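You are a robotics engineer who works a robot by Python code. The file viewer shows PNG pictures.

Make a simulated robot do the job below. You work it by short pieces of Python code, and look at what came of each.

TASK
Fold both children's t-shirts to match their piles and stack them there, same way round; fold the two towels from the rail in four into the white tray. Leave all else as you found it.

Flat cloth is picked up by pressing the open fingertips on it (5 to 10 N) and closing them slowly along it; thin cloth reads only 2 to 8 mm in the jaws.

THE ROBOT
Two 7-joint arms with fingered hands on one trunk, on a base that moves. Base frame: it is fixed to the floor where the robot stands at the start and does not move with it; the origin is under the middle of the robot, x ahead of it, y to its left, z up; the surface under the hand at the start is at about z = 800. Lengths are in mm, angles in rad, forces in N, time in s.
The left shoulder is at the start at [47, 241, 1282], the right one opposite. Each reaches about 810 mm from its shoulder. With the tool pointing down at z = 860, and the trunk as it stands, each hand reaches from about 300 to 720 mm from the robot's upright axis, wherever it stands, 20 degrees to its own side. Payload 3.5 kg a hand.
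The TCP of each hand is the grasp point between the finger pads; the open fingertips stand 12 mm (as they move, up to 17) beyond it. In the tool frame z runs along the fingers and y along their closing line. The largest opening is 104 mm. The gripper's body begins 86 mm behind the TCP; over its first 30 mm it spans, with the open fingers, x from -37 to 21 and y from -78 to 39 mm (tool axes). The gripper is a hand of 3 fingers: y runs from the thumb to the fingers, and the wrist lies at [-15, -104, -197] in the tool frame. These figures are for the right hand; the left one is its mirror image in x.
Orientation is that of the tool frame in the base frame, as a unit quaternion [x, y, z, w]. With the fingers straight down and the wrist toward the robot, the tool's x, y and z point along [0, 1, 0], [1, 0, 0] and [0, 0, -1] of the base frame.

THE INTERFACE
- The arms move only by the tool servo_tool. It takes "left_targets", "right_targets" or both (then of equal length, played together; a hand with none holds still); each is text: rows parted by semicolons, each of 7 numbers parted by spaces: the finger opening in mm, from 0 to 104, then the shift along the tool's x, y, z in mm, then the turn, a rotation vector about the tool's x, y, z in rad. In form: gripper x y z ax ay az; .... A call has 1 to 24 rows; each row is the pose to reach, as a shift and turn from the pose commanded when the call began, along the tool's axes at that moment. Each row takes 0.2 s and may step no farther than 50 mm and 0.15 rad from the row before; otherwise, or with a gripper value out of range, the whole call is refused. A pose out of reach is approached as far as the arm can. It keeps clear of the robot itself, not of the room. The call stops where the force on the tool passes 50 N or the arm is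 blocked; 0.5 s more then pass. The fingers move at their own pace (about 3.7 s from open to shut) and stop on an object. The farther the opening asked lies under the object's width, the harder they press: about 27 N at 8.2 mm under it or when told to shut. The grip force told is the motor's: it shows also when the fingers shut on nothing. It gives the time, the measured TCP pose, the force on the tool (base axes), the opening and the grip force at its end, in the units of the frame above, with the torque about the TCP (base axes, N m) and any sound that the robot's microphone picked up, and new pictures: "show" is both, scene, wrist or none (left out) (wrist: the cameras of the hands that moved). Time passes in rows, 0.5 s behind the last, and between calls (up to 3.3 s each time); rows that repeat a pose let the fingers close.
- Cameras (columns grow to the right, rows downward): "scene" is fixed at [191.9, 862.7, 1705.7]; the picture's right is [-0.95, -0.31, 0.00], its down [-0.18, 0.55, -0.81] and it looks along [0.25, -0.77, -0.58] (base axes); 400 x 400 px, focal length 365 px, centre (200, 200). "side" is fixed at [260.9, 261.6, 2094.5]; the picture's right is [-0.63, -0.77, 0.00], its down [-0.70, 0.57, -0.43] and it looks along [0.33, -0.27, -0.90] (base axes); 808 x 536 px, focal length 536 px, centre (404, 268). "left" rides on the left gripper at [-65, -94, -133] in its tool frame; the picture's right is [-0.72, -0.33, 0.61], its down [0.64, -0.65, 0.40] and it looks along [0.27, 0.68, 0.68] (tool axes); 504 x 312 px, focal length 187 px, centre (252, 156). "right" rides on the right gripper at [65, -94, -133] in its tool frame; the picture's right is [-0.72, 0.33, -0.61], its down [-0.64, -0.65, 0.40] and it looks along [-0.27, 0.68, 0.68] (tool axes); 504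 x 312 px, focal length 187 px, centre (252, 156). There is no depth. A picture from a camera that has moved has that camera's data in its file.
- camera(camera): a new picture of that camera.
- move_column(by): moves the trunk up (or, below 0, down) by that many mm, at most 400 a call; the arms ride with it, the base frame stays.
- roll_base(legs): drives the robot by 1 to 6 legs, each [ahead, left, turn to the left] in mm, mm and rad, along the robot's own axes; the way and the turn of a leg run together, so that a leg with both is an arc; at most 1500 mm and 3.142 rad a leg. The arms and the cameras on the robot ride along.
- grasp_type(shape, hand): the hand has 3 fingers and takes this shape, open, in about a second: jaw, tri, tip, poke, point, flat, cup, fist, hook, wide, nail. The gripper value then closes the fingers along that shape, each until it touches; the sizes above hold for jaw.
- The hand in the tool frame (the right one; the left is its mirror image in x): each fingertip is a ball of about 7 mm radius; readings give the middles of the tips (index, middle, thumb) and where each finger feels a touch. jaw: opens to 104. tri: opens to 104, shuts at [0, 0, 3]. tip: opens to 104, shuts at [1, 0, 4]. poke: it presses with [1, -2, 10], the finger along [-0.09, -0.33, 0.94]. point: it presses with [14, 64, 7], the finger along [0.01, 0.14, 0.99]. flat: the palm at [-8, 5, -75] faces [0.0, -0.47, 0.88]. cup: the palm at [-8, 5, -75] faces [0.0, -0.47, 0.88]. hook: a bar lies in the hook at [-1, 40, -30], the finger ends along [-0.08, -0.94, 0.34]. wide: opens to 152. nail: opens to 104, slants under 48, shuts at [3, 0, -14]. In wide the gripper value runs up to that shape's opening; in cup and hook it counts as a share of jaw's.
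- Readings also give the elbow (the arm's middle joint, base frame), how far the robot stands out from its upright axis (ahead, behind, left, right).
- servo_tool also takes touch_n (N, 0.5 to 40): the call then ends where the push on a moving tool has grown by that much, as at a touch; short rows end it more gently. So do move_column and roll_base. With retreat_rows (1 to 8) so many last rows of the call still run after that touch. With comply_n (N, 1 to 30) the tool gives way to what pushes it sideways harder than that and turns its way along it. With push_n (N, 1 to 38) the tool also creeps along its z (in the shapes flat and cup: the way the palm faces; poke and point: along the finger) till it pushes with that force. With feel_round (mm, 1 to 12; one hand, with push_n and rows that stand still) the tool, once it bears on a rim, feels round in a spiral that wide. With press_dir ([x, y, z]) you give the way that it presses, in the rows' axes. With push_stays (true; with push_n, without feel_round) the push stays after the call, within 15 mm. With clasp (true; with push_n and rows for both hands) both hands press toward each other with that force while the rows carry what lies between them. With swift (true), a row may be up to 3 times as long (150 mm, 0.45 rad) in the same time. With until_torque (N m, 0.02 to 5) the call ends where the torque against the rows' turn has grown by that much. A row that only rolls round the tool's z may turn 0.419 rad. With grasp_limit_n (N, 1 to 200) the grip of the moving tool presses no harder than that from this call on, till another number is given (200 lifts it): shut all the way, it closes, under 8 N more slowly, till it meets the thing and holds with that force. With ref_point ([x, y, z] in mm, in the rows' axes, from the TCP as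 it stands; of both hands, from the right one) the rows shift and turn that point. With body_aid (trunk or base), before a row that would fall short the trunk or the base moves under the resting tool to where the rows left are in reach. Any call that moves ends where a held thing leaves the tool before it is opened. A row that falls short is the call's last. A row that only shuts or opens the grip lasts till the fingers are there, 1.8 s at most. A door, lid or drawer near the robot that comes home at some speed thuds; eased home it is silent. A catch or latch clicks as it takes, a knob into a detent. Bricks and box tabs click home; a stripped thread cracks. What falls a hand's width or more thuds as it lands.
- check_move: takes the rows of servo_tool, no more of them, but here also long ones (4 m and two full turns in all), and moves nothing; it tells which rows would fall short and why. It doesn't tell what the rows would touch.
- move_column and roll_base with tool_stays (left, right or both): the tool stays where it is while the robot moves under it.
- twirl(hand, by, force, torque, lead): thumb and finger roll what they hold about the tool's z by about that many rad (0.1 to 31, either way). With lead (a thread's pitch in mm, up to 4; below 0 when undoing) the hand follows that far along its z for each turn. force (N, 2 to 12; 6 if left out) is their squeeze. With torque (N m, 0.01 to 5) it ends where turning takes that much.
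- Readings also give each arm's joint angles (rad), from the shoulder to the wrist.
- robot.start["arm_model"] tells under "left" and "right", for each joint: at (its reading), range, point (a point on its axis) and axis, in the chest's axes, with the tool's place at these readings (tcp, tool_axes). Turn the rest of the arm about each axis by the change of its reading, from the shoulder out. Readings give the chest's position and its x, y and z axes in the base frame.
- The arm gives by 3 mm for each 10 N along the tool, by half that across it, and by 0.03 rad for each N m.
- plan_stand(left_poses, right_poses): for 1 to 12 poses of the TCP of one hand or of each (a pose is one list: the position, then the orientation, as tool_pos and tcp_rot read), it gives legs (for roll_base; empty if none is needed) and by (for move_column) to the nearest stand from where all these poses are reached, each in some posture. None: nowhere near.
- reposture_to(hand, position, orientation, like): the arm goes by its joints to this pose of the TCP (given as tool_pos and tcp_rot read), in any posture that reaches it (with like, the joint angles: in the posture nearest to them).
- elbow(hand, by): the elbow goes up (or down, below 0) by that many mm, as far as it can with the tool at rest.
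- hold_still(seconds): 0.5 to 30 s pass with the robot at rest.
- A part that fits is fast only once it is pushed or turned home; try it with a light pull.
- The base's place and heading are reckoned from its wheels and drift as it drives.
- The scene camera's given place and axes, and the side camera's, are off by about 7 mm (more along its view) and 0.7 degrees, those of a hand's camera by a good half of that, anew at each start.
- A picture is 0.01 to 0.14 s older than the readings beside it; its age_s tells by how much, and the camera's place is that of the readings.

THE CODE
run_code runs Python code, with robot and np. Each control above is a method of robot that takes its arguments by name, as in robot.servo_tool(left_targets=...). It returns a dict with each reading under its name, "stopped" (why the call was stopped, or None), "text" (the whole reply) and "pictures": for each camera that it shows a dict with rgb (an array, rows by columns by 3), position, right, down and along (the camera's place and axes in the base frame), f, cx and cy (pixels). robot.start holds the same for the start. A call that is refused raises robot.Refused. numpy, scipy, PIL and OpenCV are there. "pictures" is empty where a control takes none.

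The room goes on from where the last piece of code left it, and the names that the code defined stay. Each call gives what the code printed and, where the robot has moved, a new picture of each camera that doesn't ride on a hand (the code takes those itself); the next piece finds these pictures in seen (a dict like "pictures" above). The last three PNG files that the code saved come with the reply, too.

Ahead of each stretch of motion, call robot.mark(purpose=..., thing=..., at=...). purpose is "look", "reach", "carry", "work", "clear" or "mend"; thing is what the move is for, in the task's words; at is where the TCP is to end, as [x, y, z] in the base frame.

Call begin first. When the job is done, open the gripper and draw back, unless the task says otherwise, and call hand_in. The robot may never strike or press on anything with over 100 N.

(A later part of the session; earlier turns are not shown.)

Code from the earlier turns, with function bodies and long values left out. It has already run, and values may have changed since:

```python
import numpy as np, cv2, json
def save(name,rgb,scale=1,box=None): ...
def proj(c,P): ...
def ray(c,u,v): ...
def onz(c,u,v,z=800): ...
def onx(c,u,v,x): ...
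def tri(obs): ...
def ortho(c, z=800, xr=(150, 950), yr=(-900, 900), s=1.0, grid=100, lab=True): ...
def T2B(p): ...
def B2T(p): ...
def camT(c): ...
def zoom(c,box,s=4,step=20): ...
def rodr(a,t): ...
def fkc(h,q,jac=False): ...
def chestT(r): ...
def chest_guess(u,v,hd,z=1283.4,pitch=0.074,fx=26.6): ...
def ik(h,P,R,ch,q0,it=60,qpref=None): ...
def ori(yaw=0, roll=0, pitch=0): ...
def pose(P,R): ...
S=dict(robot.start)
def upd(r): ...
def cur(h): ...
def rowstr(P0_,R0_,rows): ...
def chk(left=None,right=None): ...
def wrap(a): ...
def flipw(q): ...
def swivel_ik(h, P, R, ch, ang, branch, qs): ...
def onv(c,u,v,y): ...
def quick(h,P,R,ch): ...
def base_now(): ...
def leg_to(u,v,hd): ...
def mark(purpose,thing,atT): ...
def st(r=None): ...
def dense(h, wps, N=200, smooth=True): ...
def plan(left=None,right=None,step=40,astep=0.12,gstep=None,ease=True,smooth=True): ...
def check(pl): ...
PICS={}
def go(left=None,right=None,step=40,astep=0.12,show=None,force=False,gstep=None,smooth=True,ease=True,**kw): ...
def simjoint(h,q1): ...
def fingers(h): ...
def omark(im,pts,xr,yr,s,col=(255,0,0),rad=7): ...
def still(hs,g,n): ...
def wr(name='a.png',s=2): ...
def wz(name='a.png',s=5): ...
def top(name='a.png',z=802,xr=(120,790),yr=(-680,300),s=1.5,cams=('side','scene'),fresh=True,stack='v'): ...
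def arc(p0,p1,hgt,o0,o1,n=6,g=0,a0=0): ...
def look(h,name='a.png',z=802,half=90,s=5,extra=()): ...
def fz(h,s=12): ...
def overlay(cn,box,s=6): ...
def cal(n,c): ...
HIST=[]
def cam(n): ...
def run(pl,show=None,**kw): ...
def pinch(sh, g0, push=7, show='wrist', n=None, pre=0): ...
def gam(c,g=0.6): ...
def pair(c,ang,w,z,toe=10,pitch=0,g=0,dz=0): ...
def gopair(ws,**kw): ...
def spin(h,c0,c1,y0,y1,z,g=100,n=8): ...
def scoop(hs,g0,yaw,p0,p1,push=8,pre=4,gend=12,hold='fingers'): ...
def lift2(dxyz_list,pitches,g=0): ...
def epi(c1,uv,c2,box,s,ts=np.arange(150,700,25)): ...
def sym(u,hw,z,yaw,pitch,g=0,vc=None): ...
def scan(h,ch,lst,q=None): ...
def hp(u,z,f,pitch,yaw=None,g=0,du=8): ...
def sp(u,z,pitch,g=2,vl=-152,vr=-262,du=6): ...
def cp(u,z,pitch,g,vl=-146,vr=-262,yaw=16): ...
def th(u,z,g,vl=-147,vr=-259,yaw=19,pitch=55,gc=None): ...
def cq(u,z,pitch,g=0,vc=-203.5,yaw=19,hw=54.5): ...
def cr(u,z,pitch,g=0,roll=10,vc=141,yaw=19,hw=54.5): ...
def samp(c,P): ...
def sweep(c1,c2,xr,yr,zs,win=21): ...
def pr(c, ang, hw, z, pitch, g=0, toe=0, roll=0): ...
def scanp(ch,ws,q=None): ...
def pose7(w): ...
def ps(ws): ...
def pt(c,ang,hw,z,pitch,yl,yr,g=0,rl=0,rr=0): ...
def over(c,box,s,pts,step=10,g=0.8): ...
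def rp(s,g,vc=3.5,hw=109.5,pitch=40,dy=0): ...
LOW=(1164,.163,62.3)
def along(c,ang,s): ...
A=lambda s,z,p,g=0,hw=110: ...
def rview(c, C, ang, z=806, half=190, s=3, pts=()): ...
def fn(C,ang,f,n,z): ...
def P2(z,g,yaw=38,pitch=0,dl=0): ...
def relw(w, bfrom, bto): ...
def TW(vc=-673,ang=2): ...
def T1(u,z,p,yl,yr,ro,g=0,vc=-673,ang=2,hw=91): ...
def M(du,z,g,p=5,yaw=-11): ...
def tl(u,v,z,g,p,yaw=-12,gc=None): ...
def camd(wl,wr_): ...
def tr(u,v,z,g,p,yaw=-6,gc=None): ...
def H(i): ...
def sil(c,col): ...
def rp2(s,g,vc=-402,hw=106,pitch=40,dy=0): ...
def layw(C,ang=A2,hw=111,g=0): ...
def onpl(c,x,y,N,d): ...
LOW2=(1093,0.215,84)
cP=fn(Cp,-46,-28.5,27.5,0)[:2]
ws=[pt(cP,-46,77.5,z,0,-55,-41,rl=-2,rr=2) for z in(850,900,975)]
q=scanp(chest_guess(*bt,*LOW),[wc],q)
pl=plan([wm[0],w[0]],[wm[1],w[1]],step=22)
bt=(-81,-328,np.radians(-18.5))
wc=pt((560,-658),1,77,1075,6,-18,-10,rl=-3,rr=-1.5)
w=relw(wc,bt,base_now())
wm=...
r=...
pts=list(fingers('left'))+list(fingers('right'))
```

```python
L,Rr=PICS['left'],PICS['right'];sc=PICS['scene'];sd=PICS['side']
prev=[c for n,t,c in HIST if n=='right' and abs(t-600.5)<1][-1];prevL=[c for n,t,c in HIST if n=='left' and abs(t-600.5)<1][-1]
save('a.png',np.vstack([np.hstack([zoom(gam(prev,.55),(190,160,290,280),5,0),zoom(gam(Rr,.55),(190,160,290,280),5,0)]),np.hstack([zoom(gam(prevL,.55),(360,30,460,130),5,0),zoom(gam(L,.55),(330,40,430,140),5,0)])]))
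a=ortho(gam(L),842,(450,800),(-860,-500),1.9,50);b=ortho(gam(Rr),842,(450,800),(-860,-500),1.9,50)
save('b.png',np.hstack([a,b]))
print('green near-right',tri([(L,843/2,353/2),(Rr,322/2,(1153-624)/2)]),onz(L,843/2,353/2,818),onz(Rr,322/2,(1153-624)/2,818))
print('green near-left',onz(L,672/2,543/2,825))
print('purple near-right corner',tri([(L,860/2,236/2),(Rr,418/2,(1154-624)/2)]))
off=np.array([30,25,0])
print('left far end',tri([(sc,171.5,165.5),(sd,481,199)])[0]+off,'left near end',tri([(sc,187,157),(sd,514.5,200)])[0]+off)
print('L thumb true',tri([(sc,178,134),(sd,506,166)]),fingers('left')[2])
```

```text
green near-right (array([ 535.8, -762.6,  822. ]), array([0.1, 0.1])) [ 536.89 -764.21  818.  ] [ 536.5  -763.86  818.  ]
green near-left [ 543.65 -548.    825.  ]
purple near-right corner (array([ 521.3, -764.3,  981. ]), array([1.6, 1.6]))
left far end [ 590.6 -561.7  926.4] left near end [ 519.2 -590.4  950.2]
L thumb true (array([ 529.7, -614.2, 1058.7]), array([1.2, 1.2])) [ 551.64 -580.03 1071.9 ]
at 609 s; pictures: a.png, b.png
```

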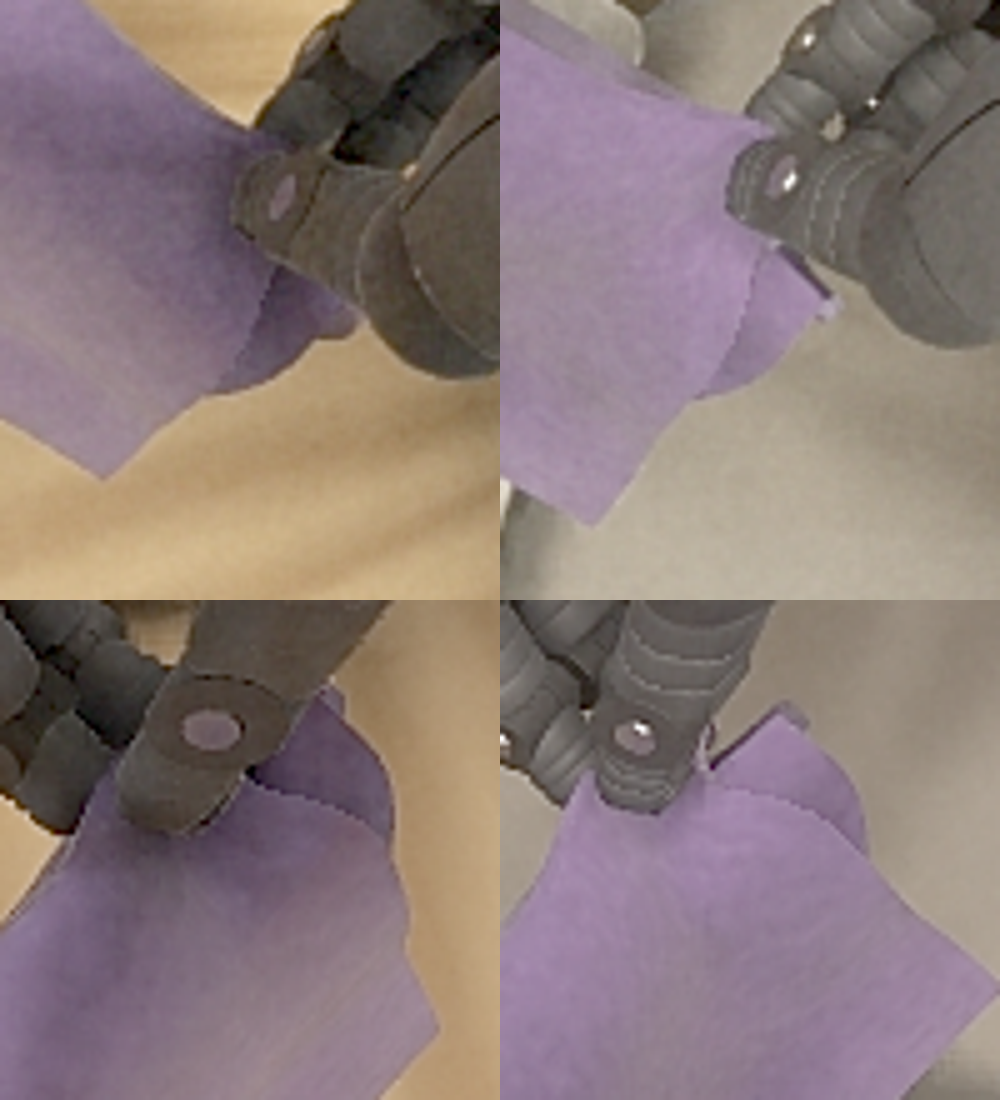

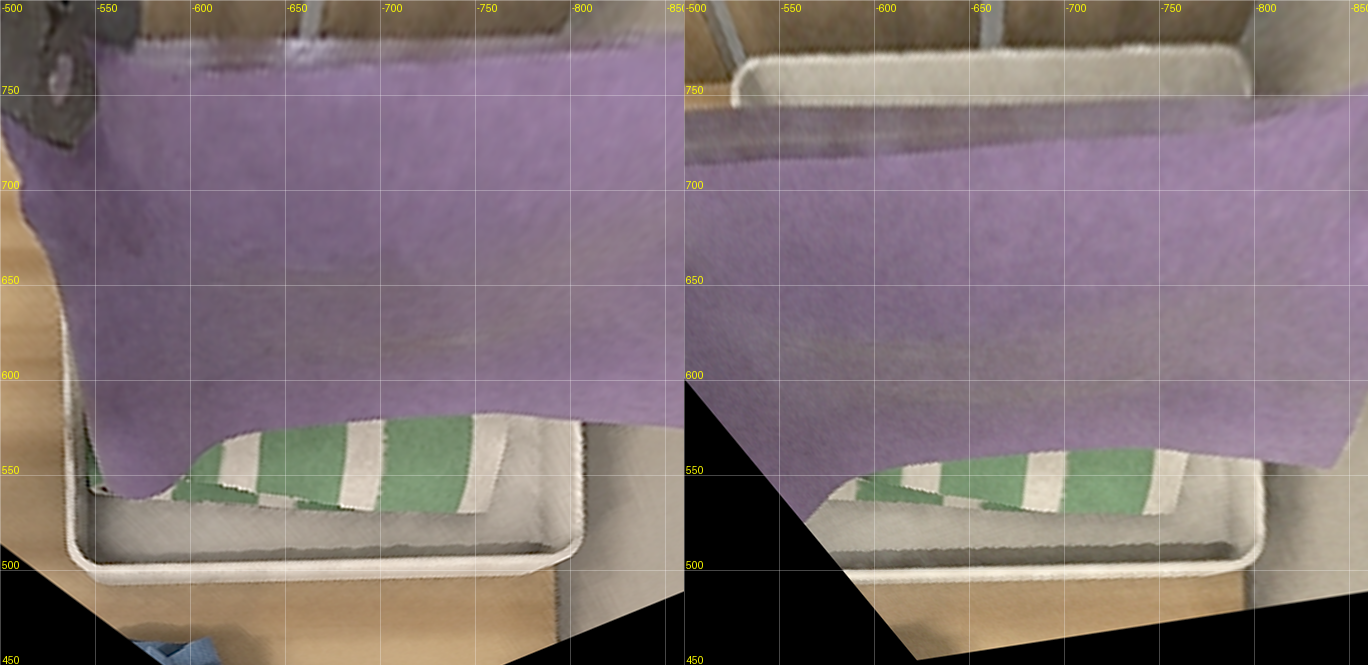

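```python
qL=np.array(S['left_joint angles']);qR=np.array(S['right_joint angles'])
def T2(u,z,p,g=0,vc=-661,yl=-18,yr=-10,rl=-3,rr=-1.5,ang=1,hw=76.5): return pt((u,vc),ang,hw,z,p,yl,yr,g=g,rl=rl,rr=rr)
b=base_now(); ch=chest_guess(*b,*LOW2)
LP=[(535,1030,5),(522,990,4),(533,975,4),(560,964,6),(590,947,9),(618,918,13),(640,886,16),(654,860,18)]
q=scanp(ch,[T2(560,1075,6)]+[T2(*x) for x in LP[:2]+LP[3:5]+LP[-1:]]+[T2(676,866,22,g=40)])
print([camd(*T2(*x)) for x in LP])
# wall from hand camera: table corner/wall line
print(onz(PICS['left'],1000/2,350/2,800),onz(PICS['right'],345/2,(1240-624)/2,800))
```

```text
l [ 559. -585. 1075.] [ 2.07 -0.12 -1.4   0.79  1.11 -1.37  0.94] err 0.0 0.0 elb [ 340. -278. 1176.] wr [ 448. -522. 1259.] d 558
   r [ 561. -737. 1075.] [ 1.98  0.39 -1.27  0.94  1.18 -1.29  0.38] err 0.0 0.0 elb [ 181. -759. 1152.] wr [ 437. -726. 1261.] d 543
   l [ 534. -585. 1030.] [ 2.01 -0.04 -1.46  1.03  1.08 -1.39  1.12] err 0.0 0.0 elb [ 356. -259. 1158.] wr [ 426. -523. 1216.] d 533
   r [ 536. -737. 1030.] [ 1.89  0.53 -1.29  1.2   1.15 -1.28  0.51] err 0.0 0.0 elb [ 159. -792. 1125.] wr [ 415. -726. 1218.] d 511
   l [ 521. -585.  990.] [ 1.95 -0.01 -1.5   1.14  1.04 -1.38  1.21] err 0.0 0.0 elb [ 364. -252. 1139.] wr [ 416. -524. 1178.] d 520
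   r [ 523. -737.  990.] [ 1.82  0.59 -1.3   1.32  1.12 -1.26  0.58] err 0.0 0.0 elb [ 148. -806. 1104.] wr [ 405. -727. 1180.] d 494
   l [ 559. -585.  964.] [ 1.86 -0.03 -1.47  1.02  0.94 -1.29  1.13] err 0.0 0.0 elb [ 365. -257. 1114.] wr [ 448. -522. 1148.] d 534
   r [ 561. -737.  964.] [ 1.75  0.49 -1.28  1.14  1.05 -1.16  0.52] err 0.0 0.0 elb [ 170. -784. 1088.] wr [ 437. -726. 1150.] d 519
   l [ 589. -585.  947.] [ 1.79 -0.04 -1.44  0.93  0.84 -1.21  1.08] err 0.0 0.0 elb [ 363. -262. 1095.] wr [ 469. -520. 1124.] d 545
   r [ 591. -737.  947.] [ 1.7   0.4  -1.24  1.    0.98 -1.06  0.47] err 0.0 0.0 elb [ 185. -764. 1074.] wr [ 458. -724. 1126.] d 536
   l [ 653. -585.  860.] [ 1.59 -0.14 -1.41  0.6   0.53 -0.86  1.08] err 0.0 0.0 elb [ 345. -286. 1036.] wr [ 507. -513. 1014.] d 571
   r [ 655. -737.  860.] [ 1.57  0.15 -1.19  0.52  0.88 -0.62  0.33] err 0.0 0.0 elb [ 217. -697. 1033.] wr [ 496. -720. 1016.] d 575
   l [ 675. -585.  866.] [ 1.58 -0.2  -1.34  0.44  0.44 -0.74  1.06] err 0.0 0.0 elb [ 335. -302. 1037.] wr [ 519. -510. 1009.] d 579
   r [ 677. -737.  866.] [ 1.61 -0.01 -1.14  0.18  1.03 -0.44  0.08] err 3.6 0.005 elb [ 234. -653. 1048.] wr [ 503. -718. 1010.] d 583
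[np.float64(53.0), np.float64(53.0), np.float64(53.0), np.float64(54.0), np.float64(54.0), np.float64(55.0), np.float64(55.0), np.float64(55.0)]
[ 469.38 -818.49  800.  ] [ 486.07 -817.27  800.  ]
at 609 s; pictures: none, as the robot has not moved
```

```python
mark('carry','purple towel',[660,-661,860])
r=upd(robot.elbow(hand='right',by=-75)); st(r)
qL=np.array(S['left_joint angles']);qR=np.array(S['right_joint angles'])
q=scanp(ch,[T2(560,1075,6),T2(530,990,4),T2(568,964,6),T2(662,860,20)])
```

```text
stopped: None | t 610.6 | []
  left [ 557.5 -582.7 1075.1] z [ 0.08 -0.08 -0.99] y [ 0.95 -0.3   0.1 ] open 5.1 gf 27.6 F [-0.2 -0.9  0. ] q [ 1.9  -0.09 -1.47  0.81  1.05 -1.26  0.98] elb [ 329. -272. 1209.]
  right [ 560.6 -736.2 1074.7] z [ 0.1  -0.04 -0.99] y [ 0.98 -0.17  0.11] open 3.2 gf 26.8 F [ 0.2  0.9 -1.1] q [ 1.52  0.1  -0.35  0.9   0.36 -1.44  0.07] elb [ 196. -696. 1120.]
   l [ 559. -585. 1075.] [ 2.07 -0.12 -1.4   0.79  1.11 -1.37  0.94] err 0.0 0.0 elb [ 340. -278. 1176.] wr [ 448. -522. 1259.] d 558
   r [ 561. -737. 1075.] [ 1.73  0.2  -0.55  0.94  0.58 -1.55  0.17] err 0.0 0.0 elb [ 211. -723. 1096.] wr [ 437. -726. 1261.] d 543
   l [ 529. -585.  990.] [ 1.93 -0.02 -1.48  1.1   1.03 -1.37  1.18] err 0.0 0.0 elb [ 363. -254. 1136.] wr [ 424. -524. 1178.] d 525
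   r [ 531. -737.  990.] [ 1.55  0.42 -0.78  1.27  0.77 -1.49  0.38] err 0.0 0.0 elb [ 174. -774. 1042.] wr [ 413. -727. 1180.] d 501
   l [ 567. -585.  964.] [ 1.85 -0.04 -1.46  0.97  0.94 -1.27  1.1 ] err 0.0 0.0 elb [ 363. -261. 1112.] wr [ 456. -522. 1148.] d 540
   r [ 569. -737.  964.] [ 1.59  0.38 -0.91  1.08  0.8  -1.29  0.37] err 0.0 0.0 elb [ 185. -761. 1051.] wr [ 445. -726. 1150.] d 527
   l [ 661. -585.  860.] [ 1.59 -0.15 -1.43  0.57  0.5  -0.81  1.11] err 0.0 0.0 elb [ 343. -288. 1036.] wr [ 510. -512. 1009.] d 573
   r [ 663. -737.  860.] [ 1.53  0.09 -0.96  0.44  0.72 -0.59  0.23] err 0.0 0.0 elb [ 221. -683. 1027.] wr [ 498. -720. 1010.] d 579
at 611 s; pictures: scene, side
```

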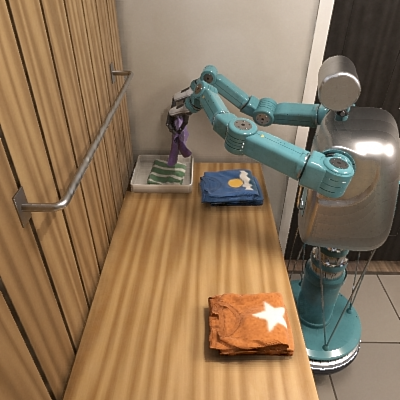

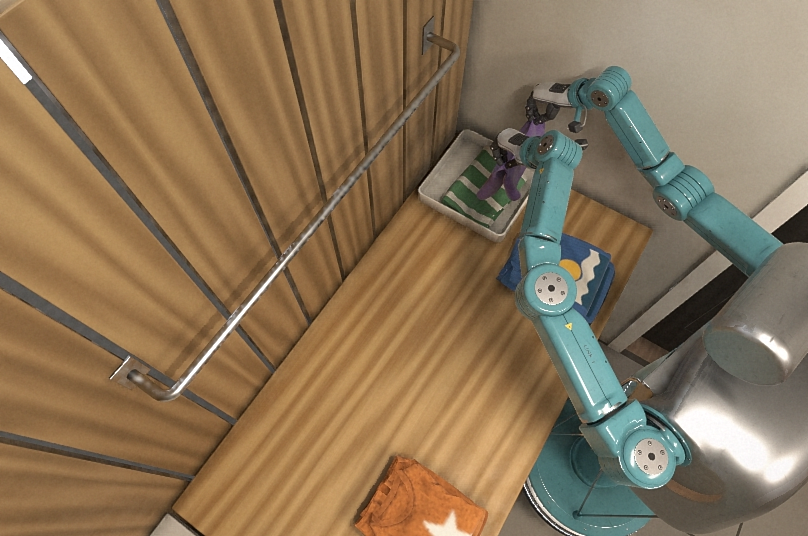

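```python
r=upd(robot.move_column(by=-70,tool_stays='both')); st(r); print(chestT(S)[0].round())
if not r['stopped'] and B2T(S['right_elbow'])[1]>-735:
    r=gopair([T2(541,1040,5),T2(532,1000,4)],step=12,show='wrist'); st(r)
for n in['side','scene','left','right']: cam(n)
wr('a.png',2)
pts=list(fingers('left'))+list(fingers('right'))
save('b.png',over(PICS['scene'],(120,110,230,200),8,[],10))
save('c.png',over(PICS['side'],(410,110,580,250),6,[],10))
```

```text
stopped: None | t 612.4 | []
  left [ 557.  -582.8 1075.8] z [ 0.08 -0.08 -0.99] y [ 0.95 -0.3   0.1 ] open 5.1 gf 26.7 F [-0.1 -0.5 -0.2] q [ 2.08 -0.08 -1.38  0.85  1.08 -1.4   0.96] elb [ 347. -274. 1174.]
  right [ 560.4 -736.1 1075.4] z [ 0.1  -0.04 -0.99] y [ 0.98 -0.17  0.11] open 3.2 gf 26.6 F [ 0.3  1.  -1.2] q [ 1.7   0.1  -0.32  0.96  0.35 -1.61  0.08] elb [ 221. -704. 1081.]
[  -1. -356. 1093.]
stopped: None | t 614.9 | []
  left [ 531.  -583.8  999.3] z [ 0.05 -0.07 -1.  ] y [ 0.95 -0.3   0.07] open 5.1 gf 27.1 F [-0.3 -0.5  0.1] q [ 1.98 -0.   -1.48  1.11  1.06 -1.38  1.17] elb [ 365. -255. 1142.]
  right [ 533.7 -737.   999.8] z [ 0.06 -0.03 -1.  ] y [ 0.98 -0.18  0.07] open 3.2 gf 27.5 F [ 0.6  1.1 -0.6] q [ 1.48  0.24 -0.44  1.24  0.48 -1.63  0.21] elb [ 197. -736. 1017.]
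at 615 s; pictures: scene, side, a.png, b.png, c.png
```

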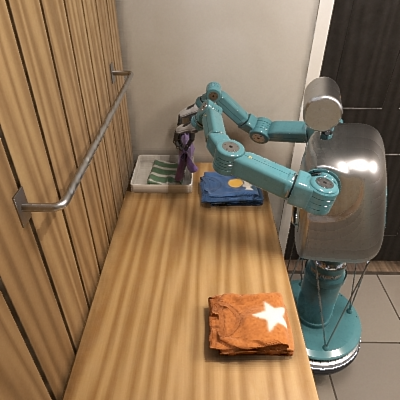

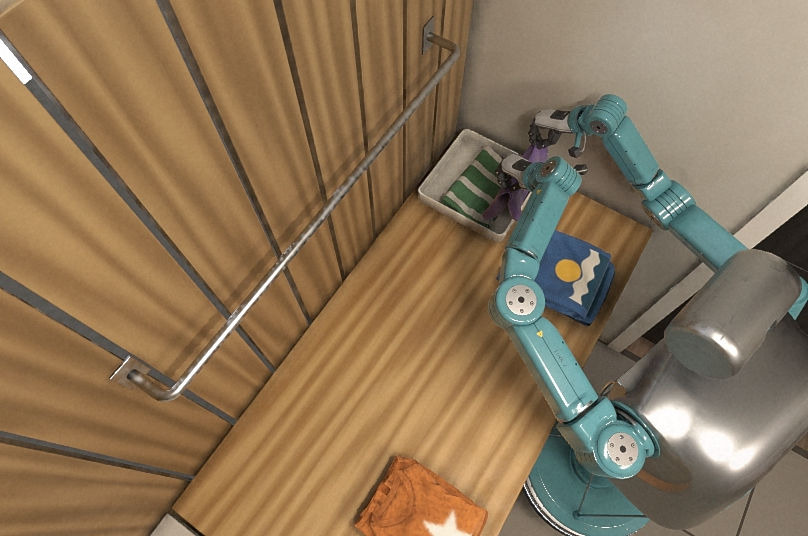

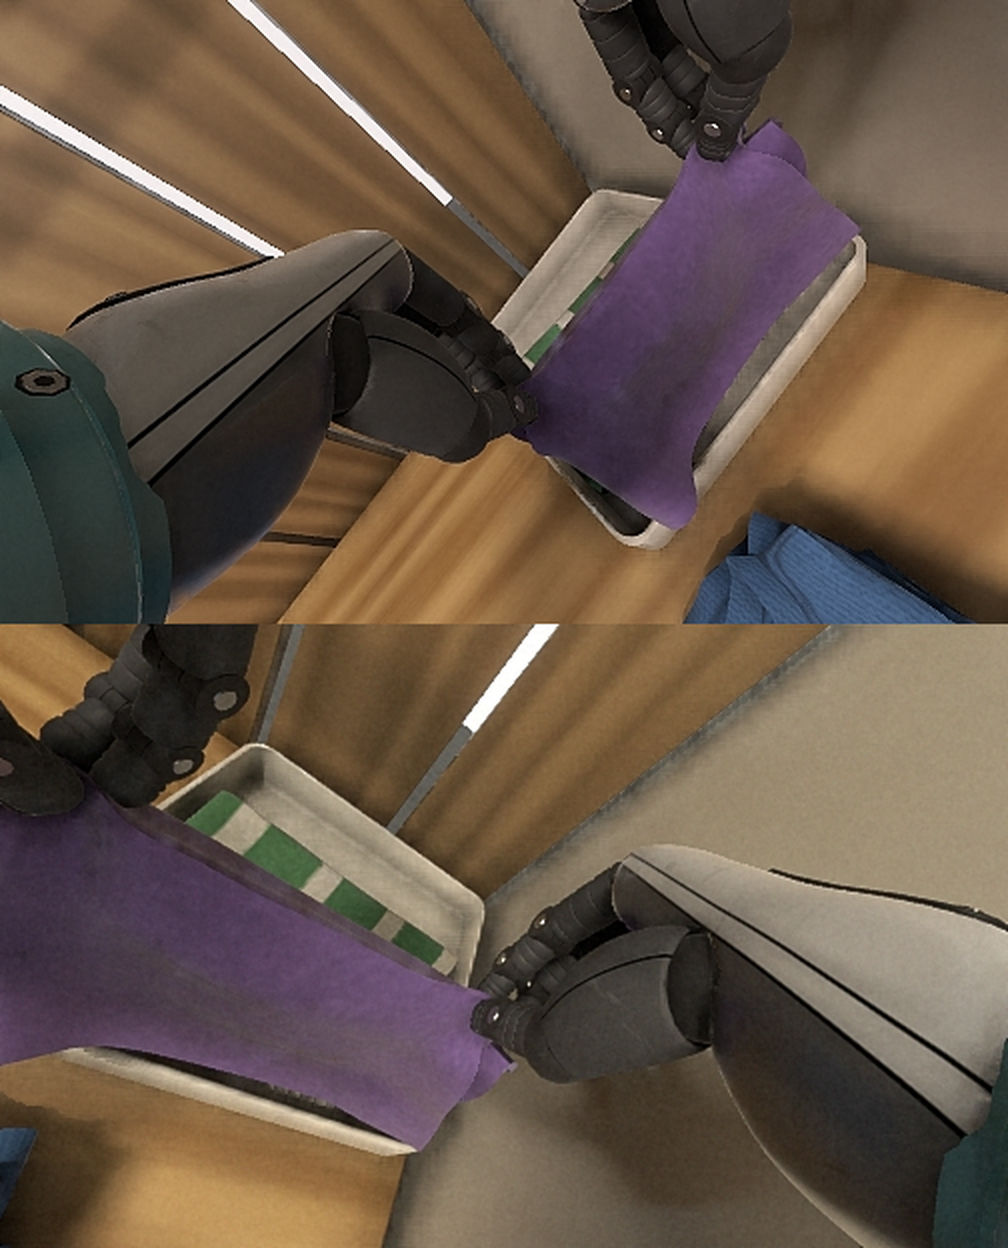

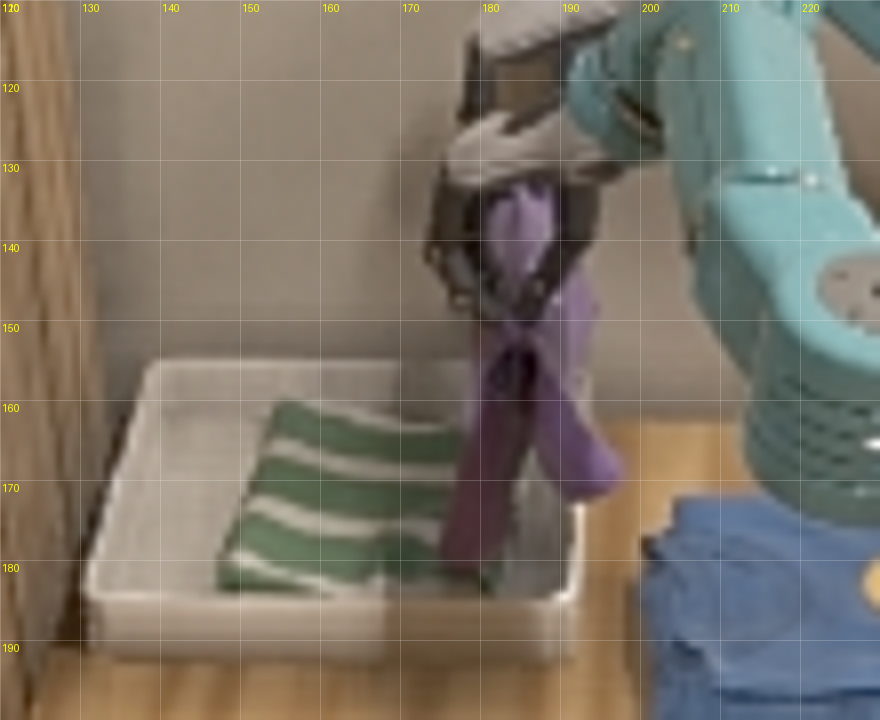

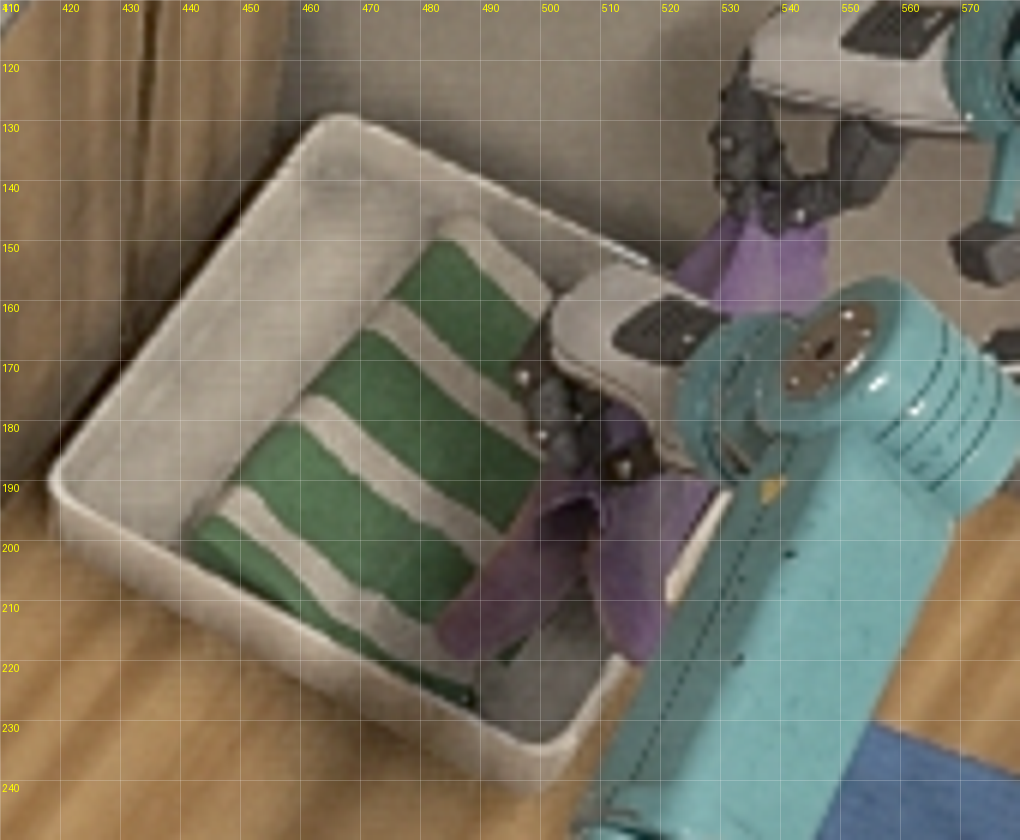

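```python
r=gopair([T2(537,982,4),T2(550,970,5),T2(573,959,6),T2(596,944,9)],step=8,show='wrist'); st(r)
for n in['side','scene']: cam(n)
wr('a.png',2)
save('b.png',over(PICS['scene'],(120,110,230,200),8,[],10))
save('c.png',over(PICS['side'],(410,110,580,250),6,[],10))
```

```text
stopped: None | t 618.2 | []
  left [ 594.9 -585.2  944. ] z [ 0.13 -0.1  -0.99] y [ 0.94 -0.3   0.15] open 5.0 gf 26.8 F [-0.6 -0.6  0.5] q [ 1.86 -0.03 -1.53  0.92  0.93 -1.16  1.09] elb [ 367. -263. 1104.]
  right [ 597.5 -738.3  943.9] z [ 0.15 -0.06 -0.99] y [ 0.97 -0.16  0.16] open 3.2 gf 27.0 F [ 0.2  1.1 -0.9] q [ 1.46  0.15 -0.47  0.97  0.41 -1.28  0.15] elb [ 207. -712. 1010.]
at 618 s; pictures: scene, side, a.png, b.png, c.png
```

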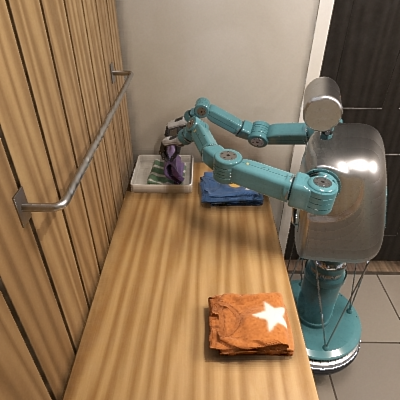

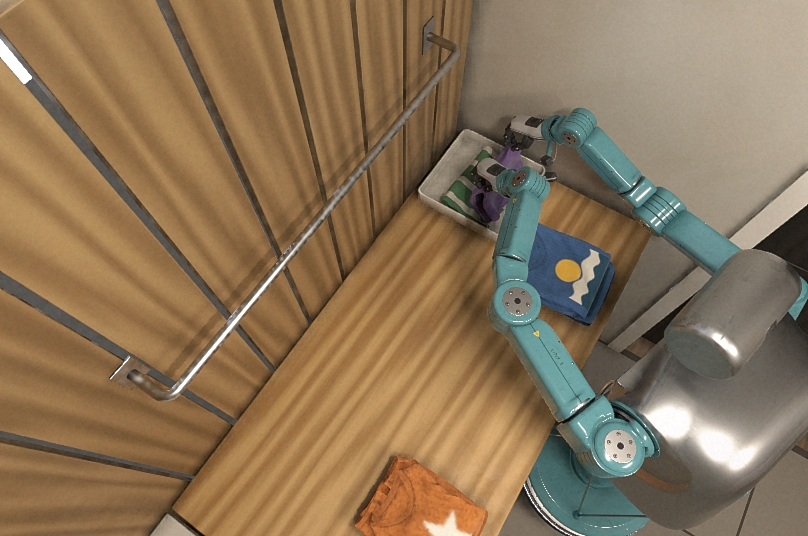

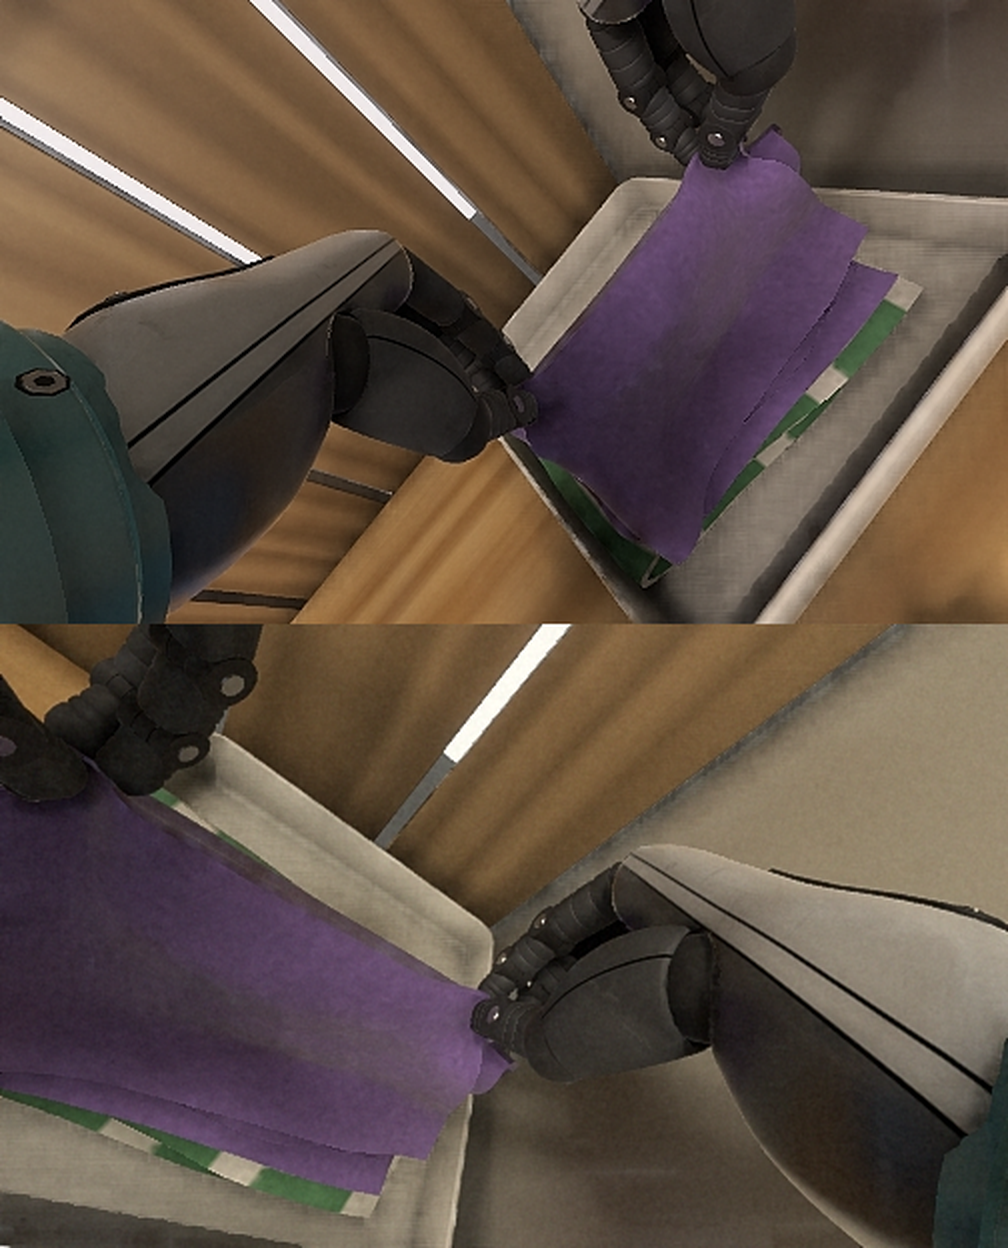

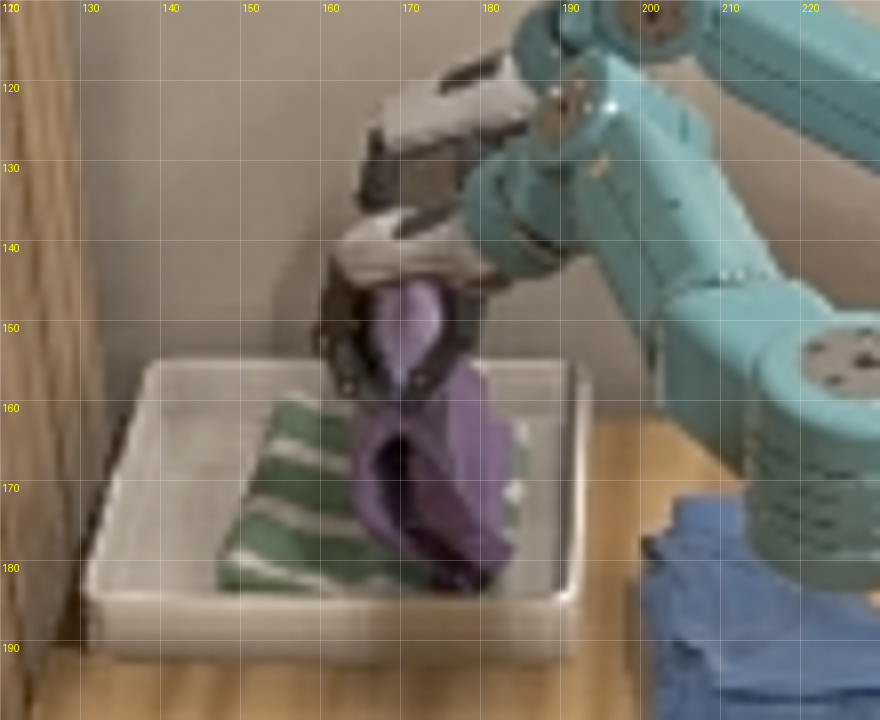

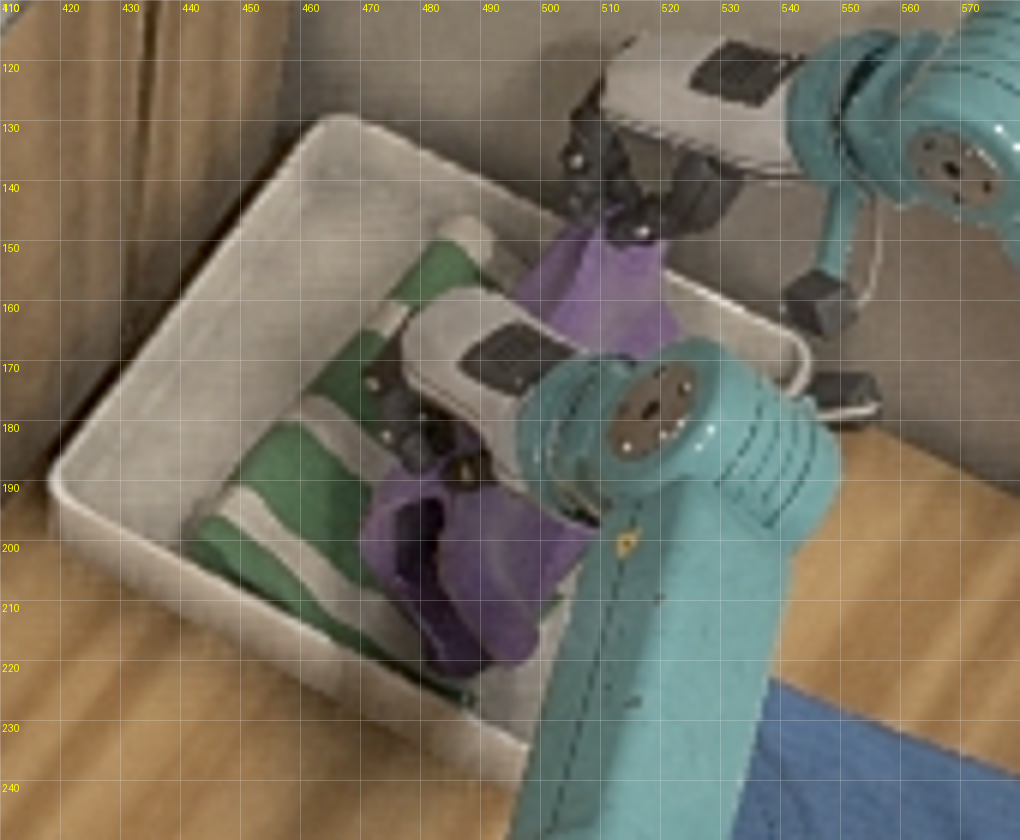

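```python
L,Rr=PICS['left'],PICS['right']
print('bottom right corner',tri([(L,897/2,274/2),(Rr,381/2,(1195-624)/2)]))
print('top right corner',tri([(L,867/2,230/2),(Rr,428/2,(1158-624)/2)]))
print('green corner',tri([(L,923/2,287/2),(Rr,371/2,(1218-624)/2)]))
a=ortho(gam(L,.5),838,(500,640),(-800,-520),4,20);b=ortho(gam(Rr,.5),838,(500,640),(-800,-520),4,20)
save('a.png',np.vstack([a,b]))
save('b.png',zoom(gam(L,.5),(290,100,470,300),5.5,20))
```

```text
bottom right corner (array([ 541.8, -756.9,  839.5]), array([1.4, 1.4]))
top right corner (array([ 563.8, -776.2,  845.9]), array([1.4, 1.4]))
green corner (array([ 533.8, -761.8,  825.6]), array([1.5, 1.5]))
at 618 s; pictures: a.png, b.png
```

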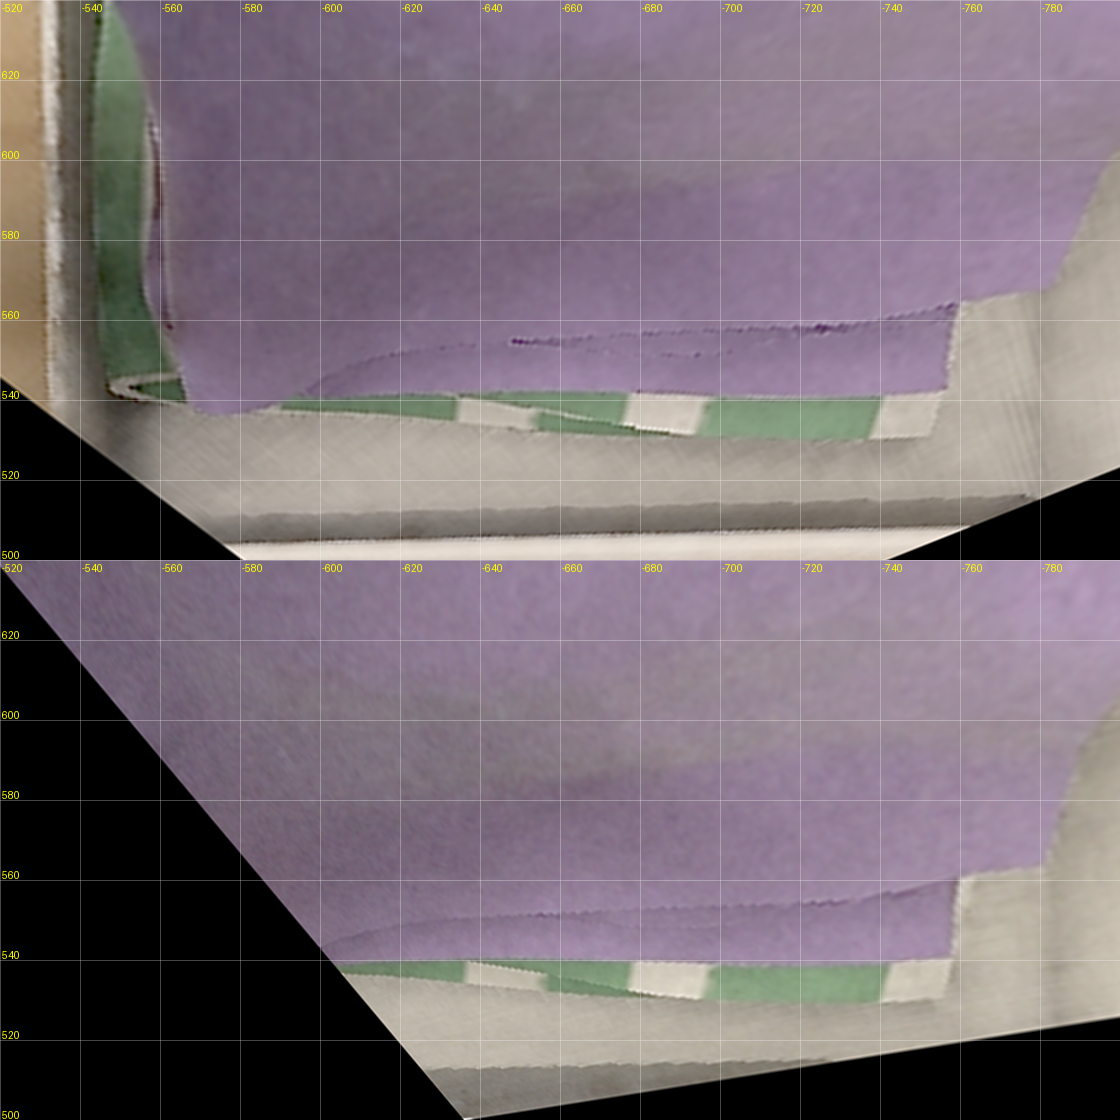

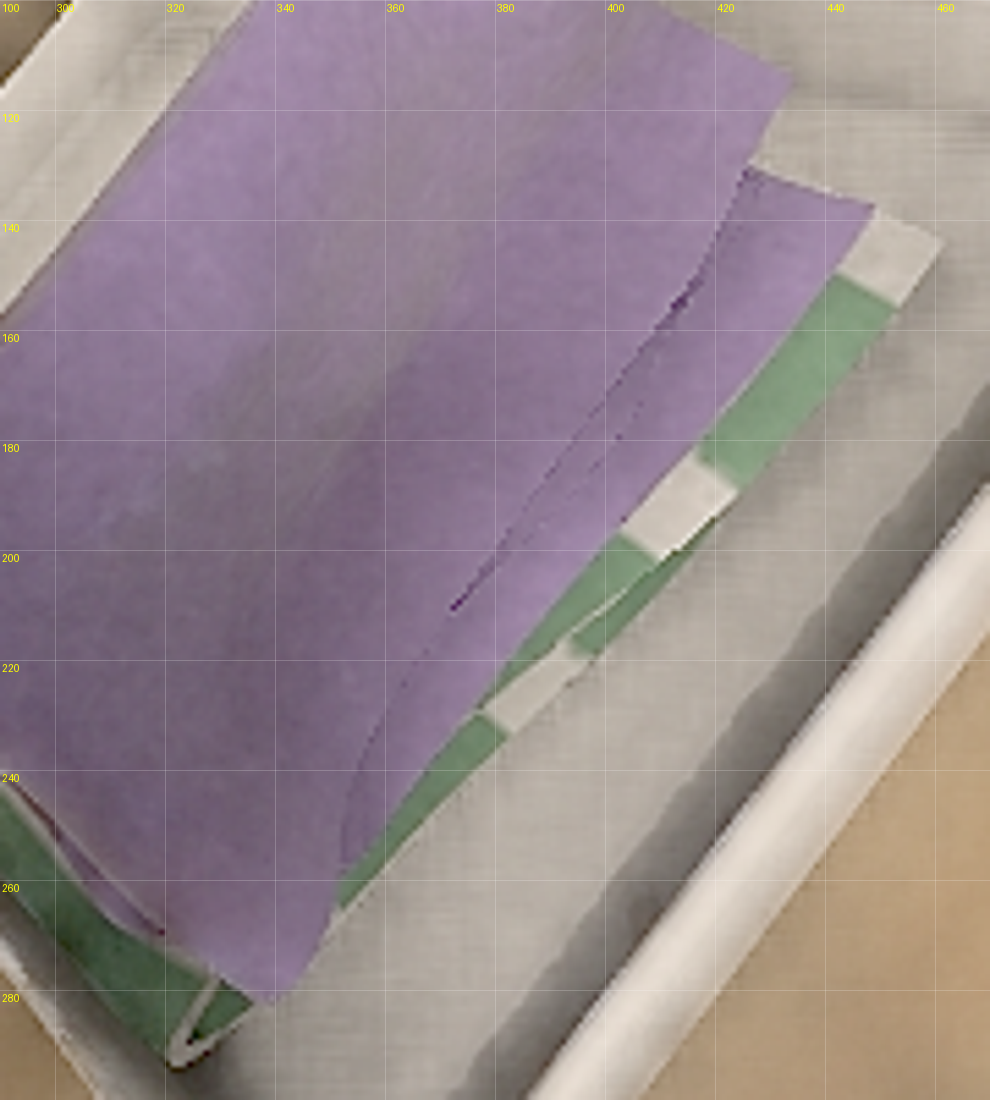

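```python
r=gopair([T2(617,921,12,ang=1.5),T2(638,893,16,ang=2),T2(653,869,19,ang=2.5)],step=8,show='wrist'); st(r)
for n in['side','scene']: cam(n)
wr('a.png',2)
save('b.png',over(PICS['scene'],(120,110,230,200),8,[],10))
save('c.png',over(PICS['side'],(410,110,580,250),6,[],10))
```

```text
stopped: None | t 621.3 | []
  left [ 650.  -584.6  869.9] z [ 0.3  -0.15 -0.94] y [ 0.9  -0.27  0.33] open 5.0 gf 26.9 F [ 0.1 -0.9  2.3] q [ 1.71 -0.07 -1.66  0.75  0.67 -0.87  1.25] elb [ 360. -274. 1055.]
  right [ 656.  -737.1  868.9] z [ 0.32 -0.08 -0.95] y [ 0.93 -0.15  0.33] open 3.3 gf 26.8 F [-0.   0.9  0.3] q [ 1.44  0.05 -0.48  0.61  0.35 -0.76  0.12] elb [ 217. -682. 1001.]
at 621 s; pictures: scene, side, a.png, b.png, c.png
```

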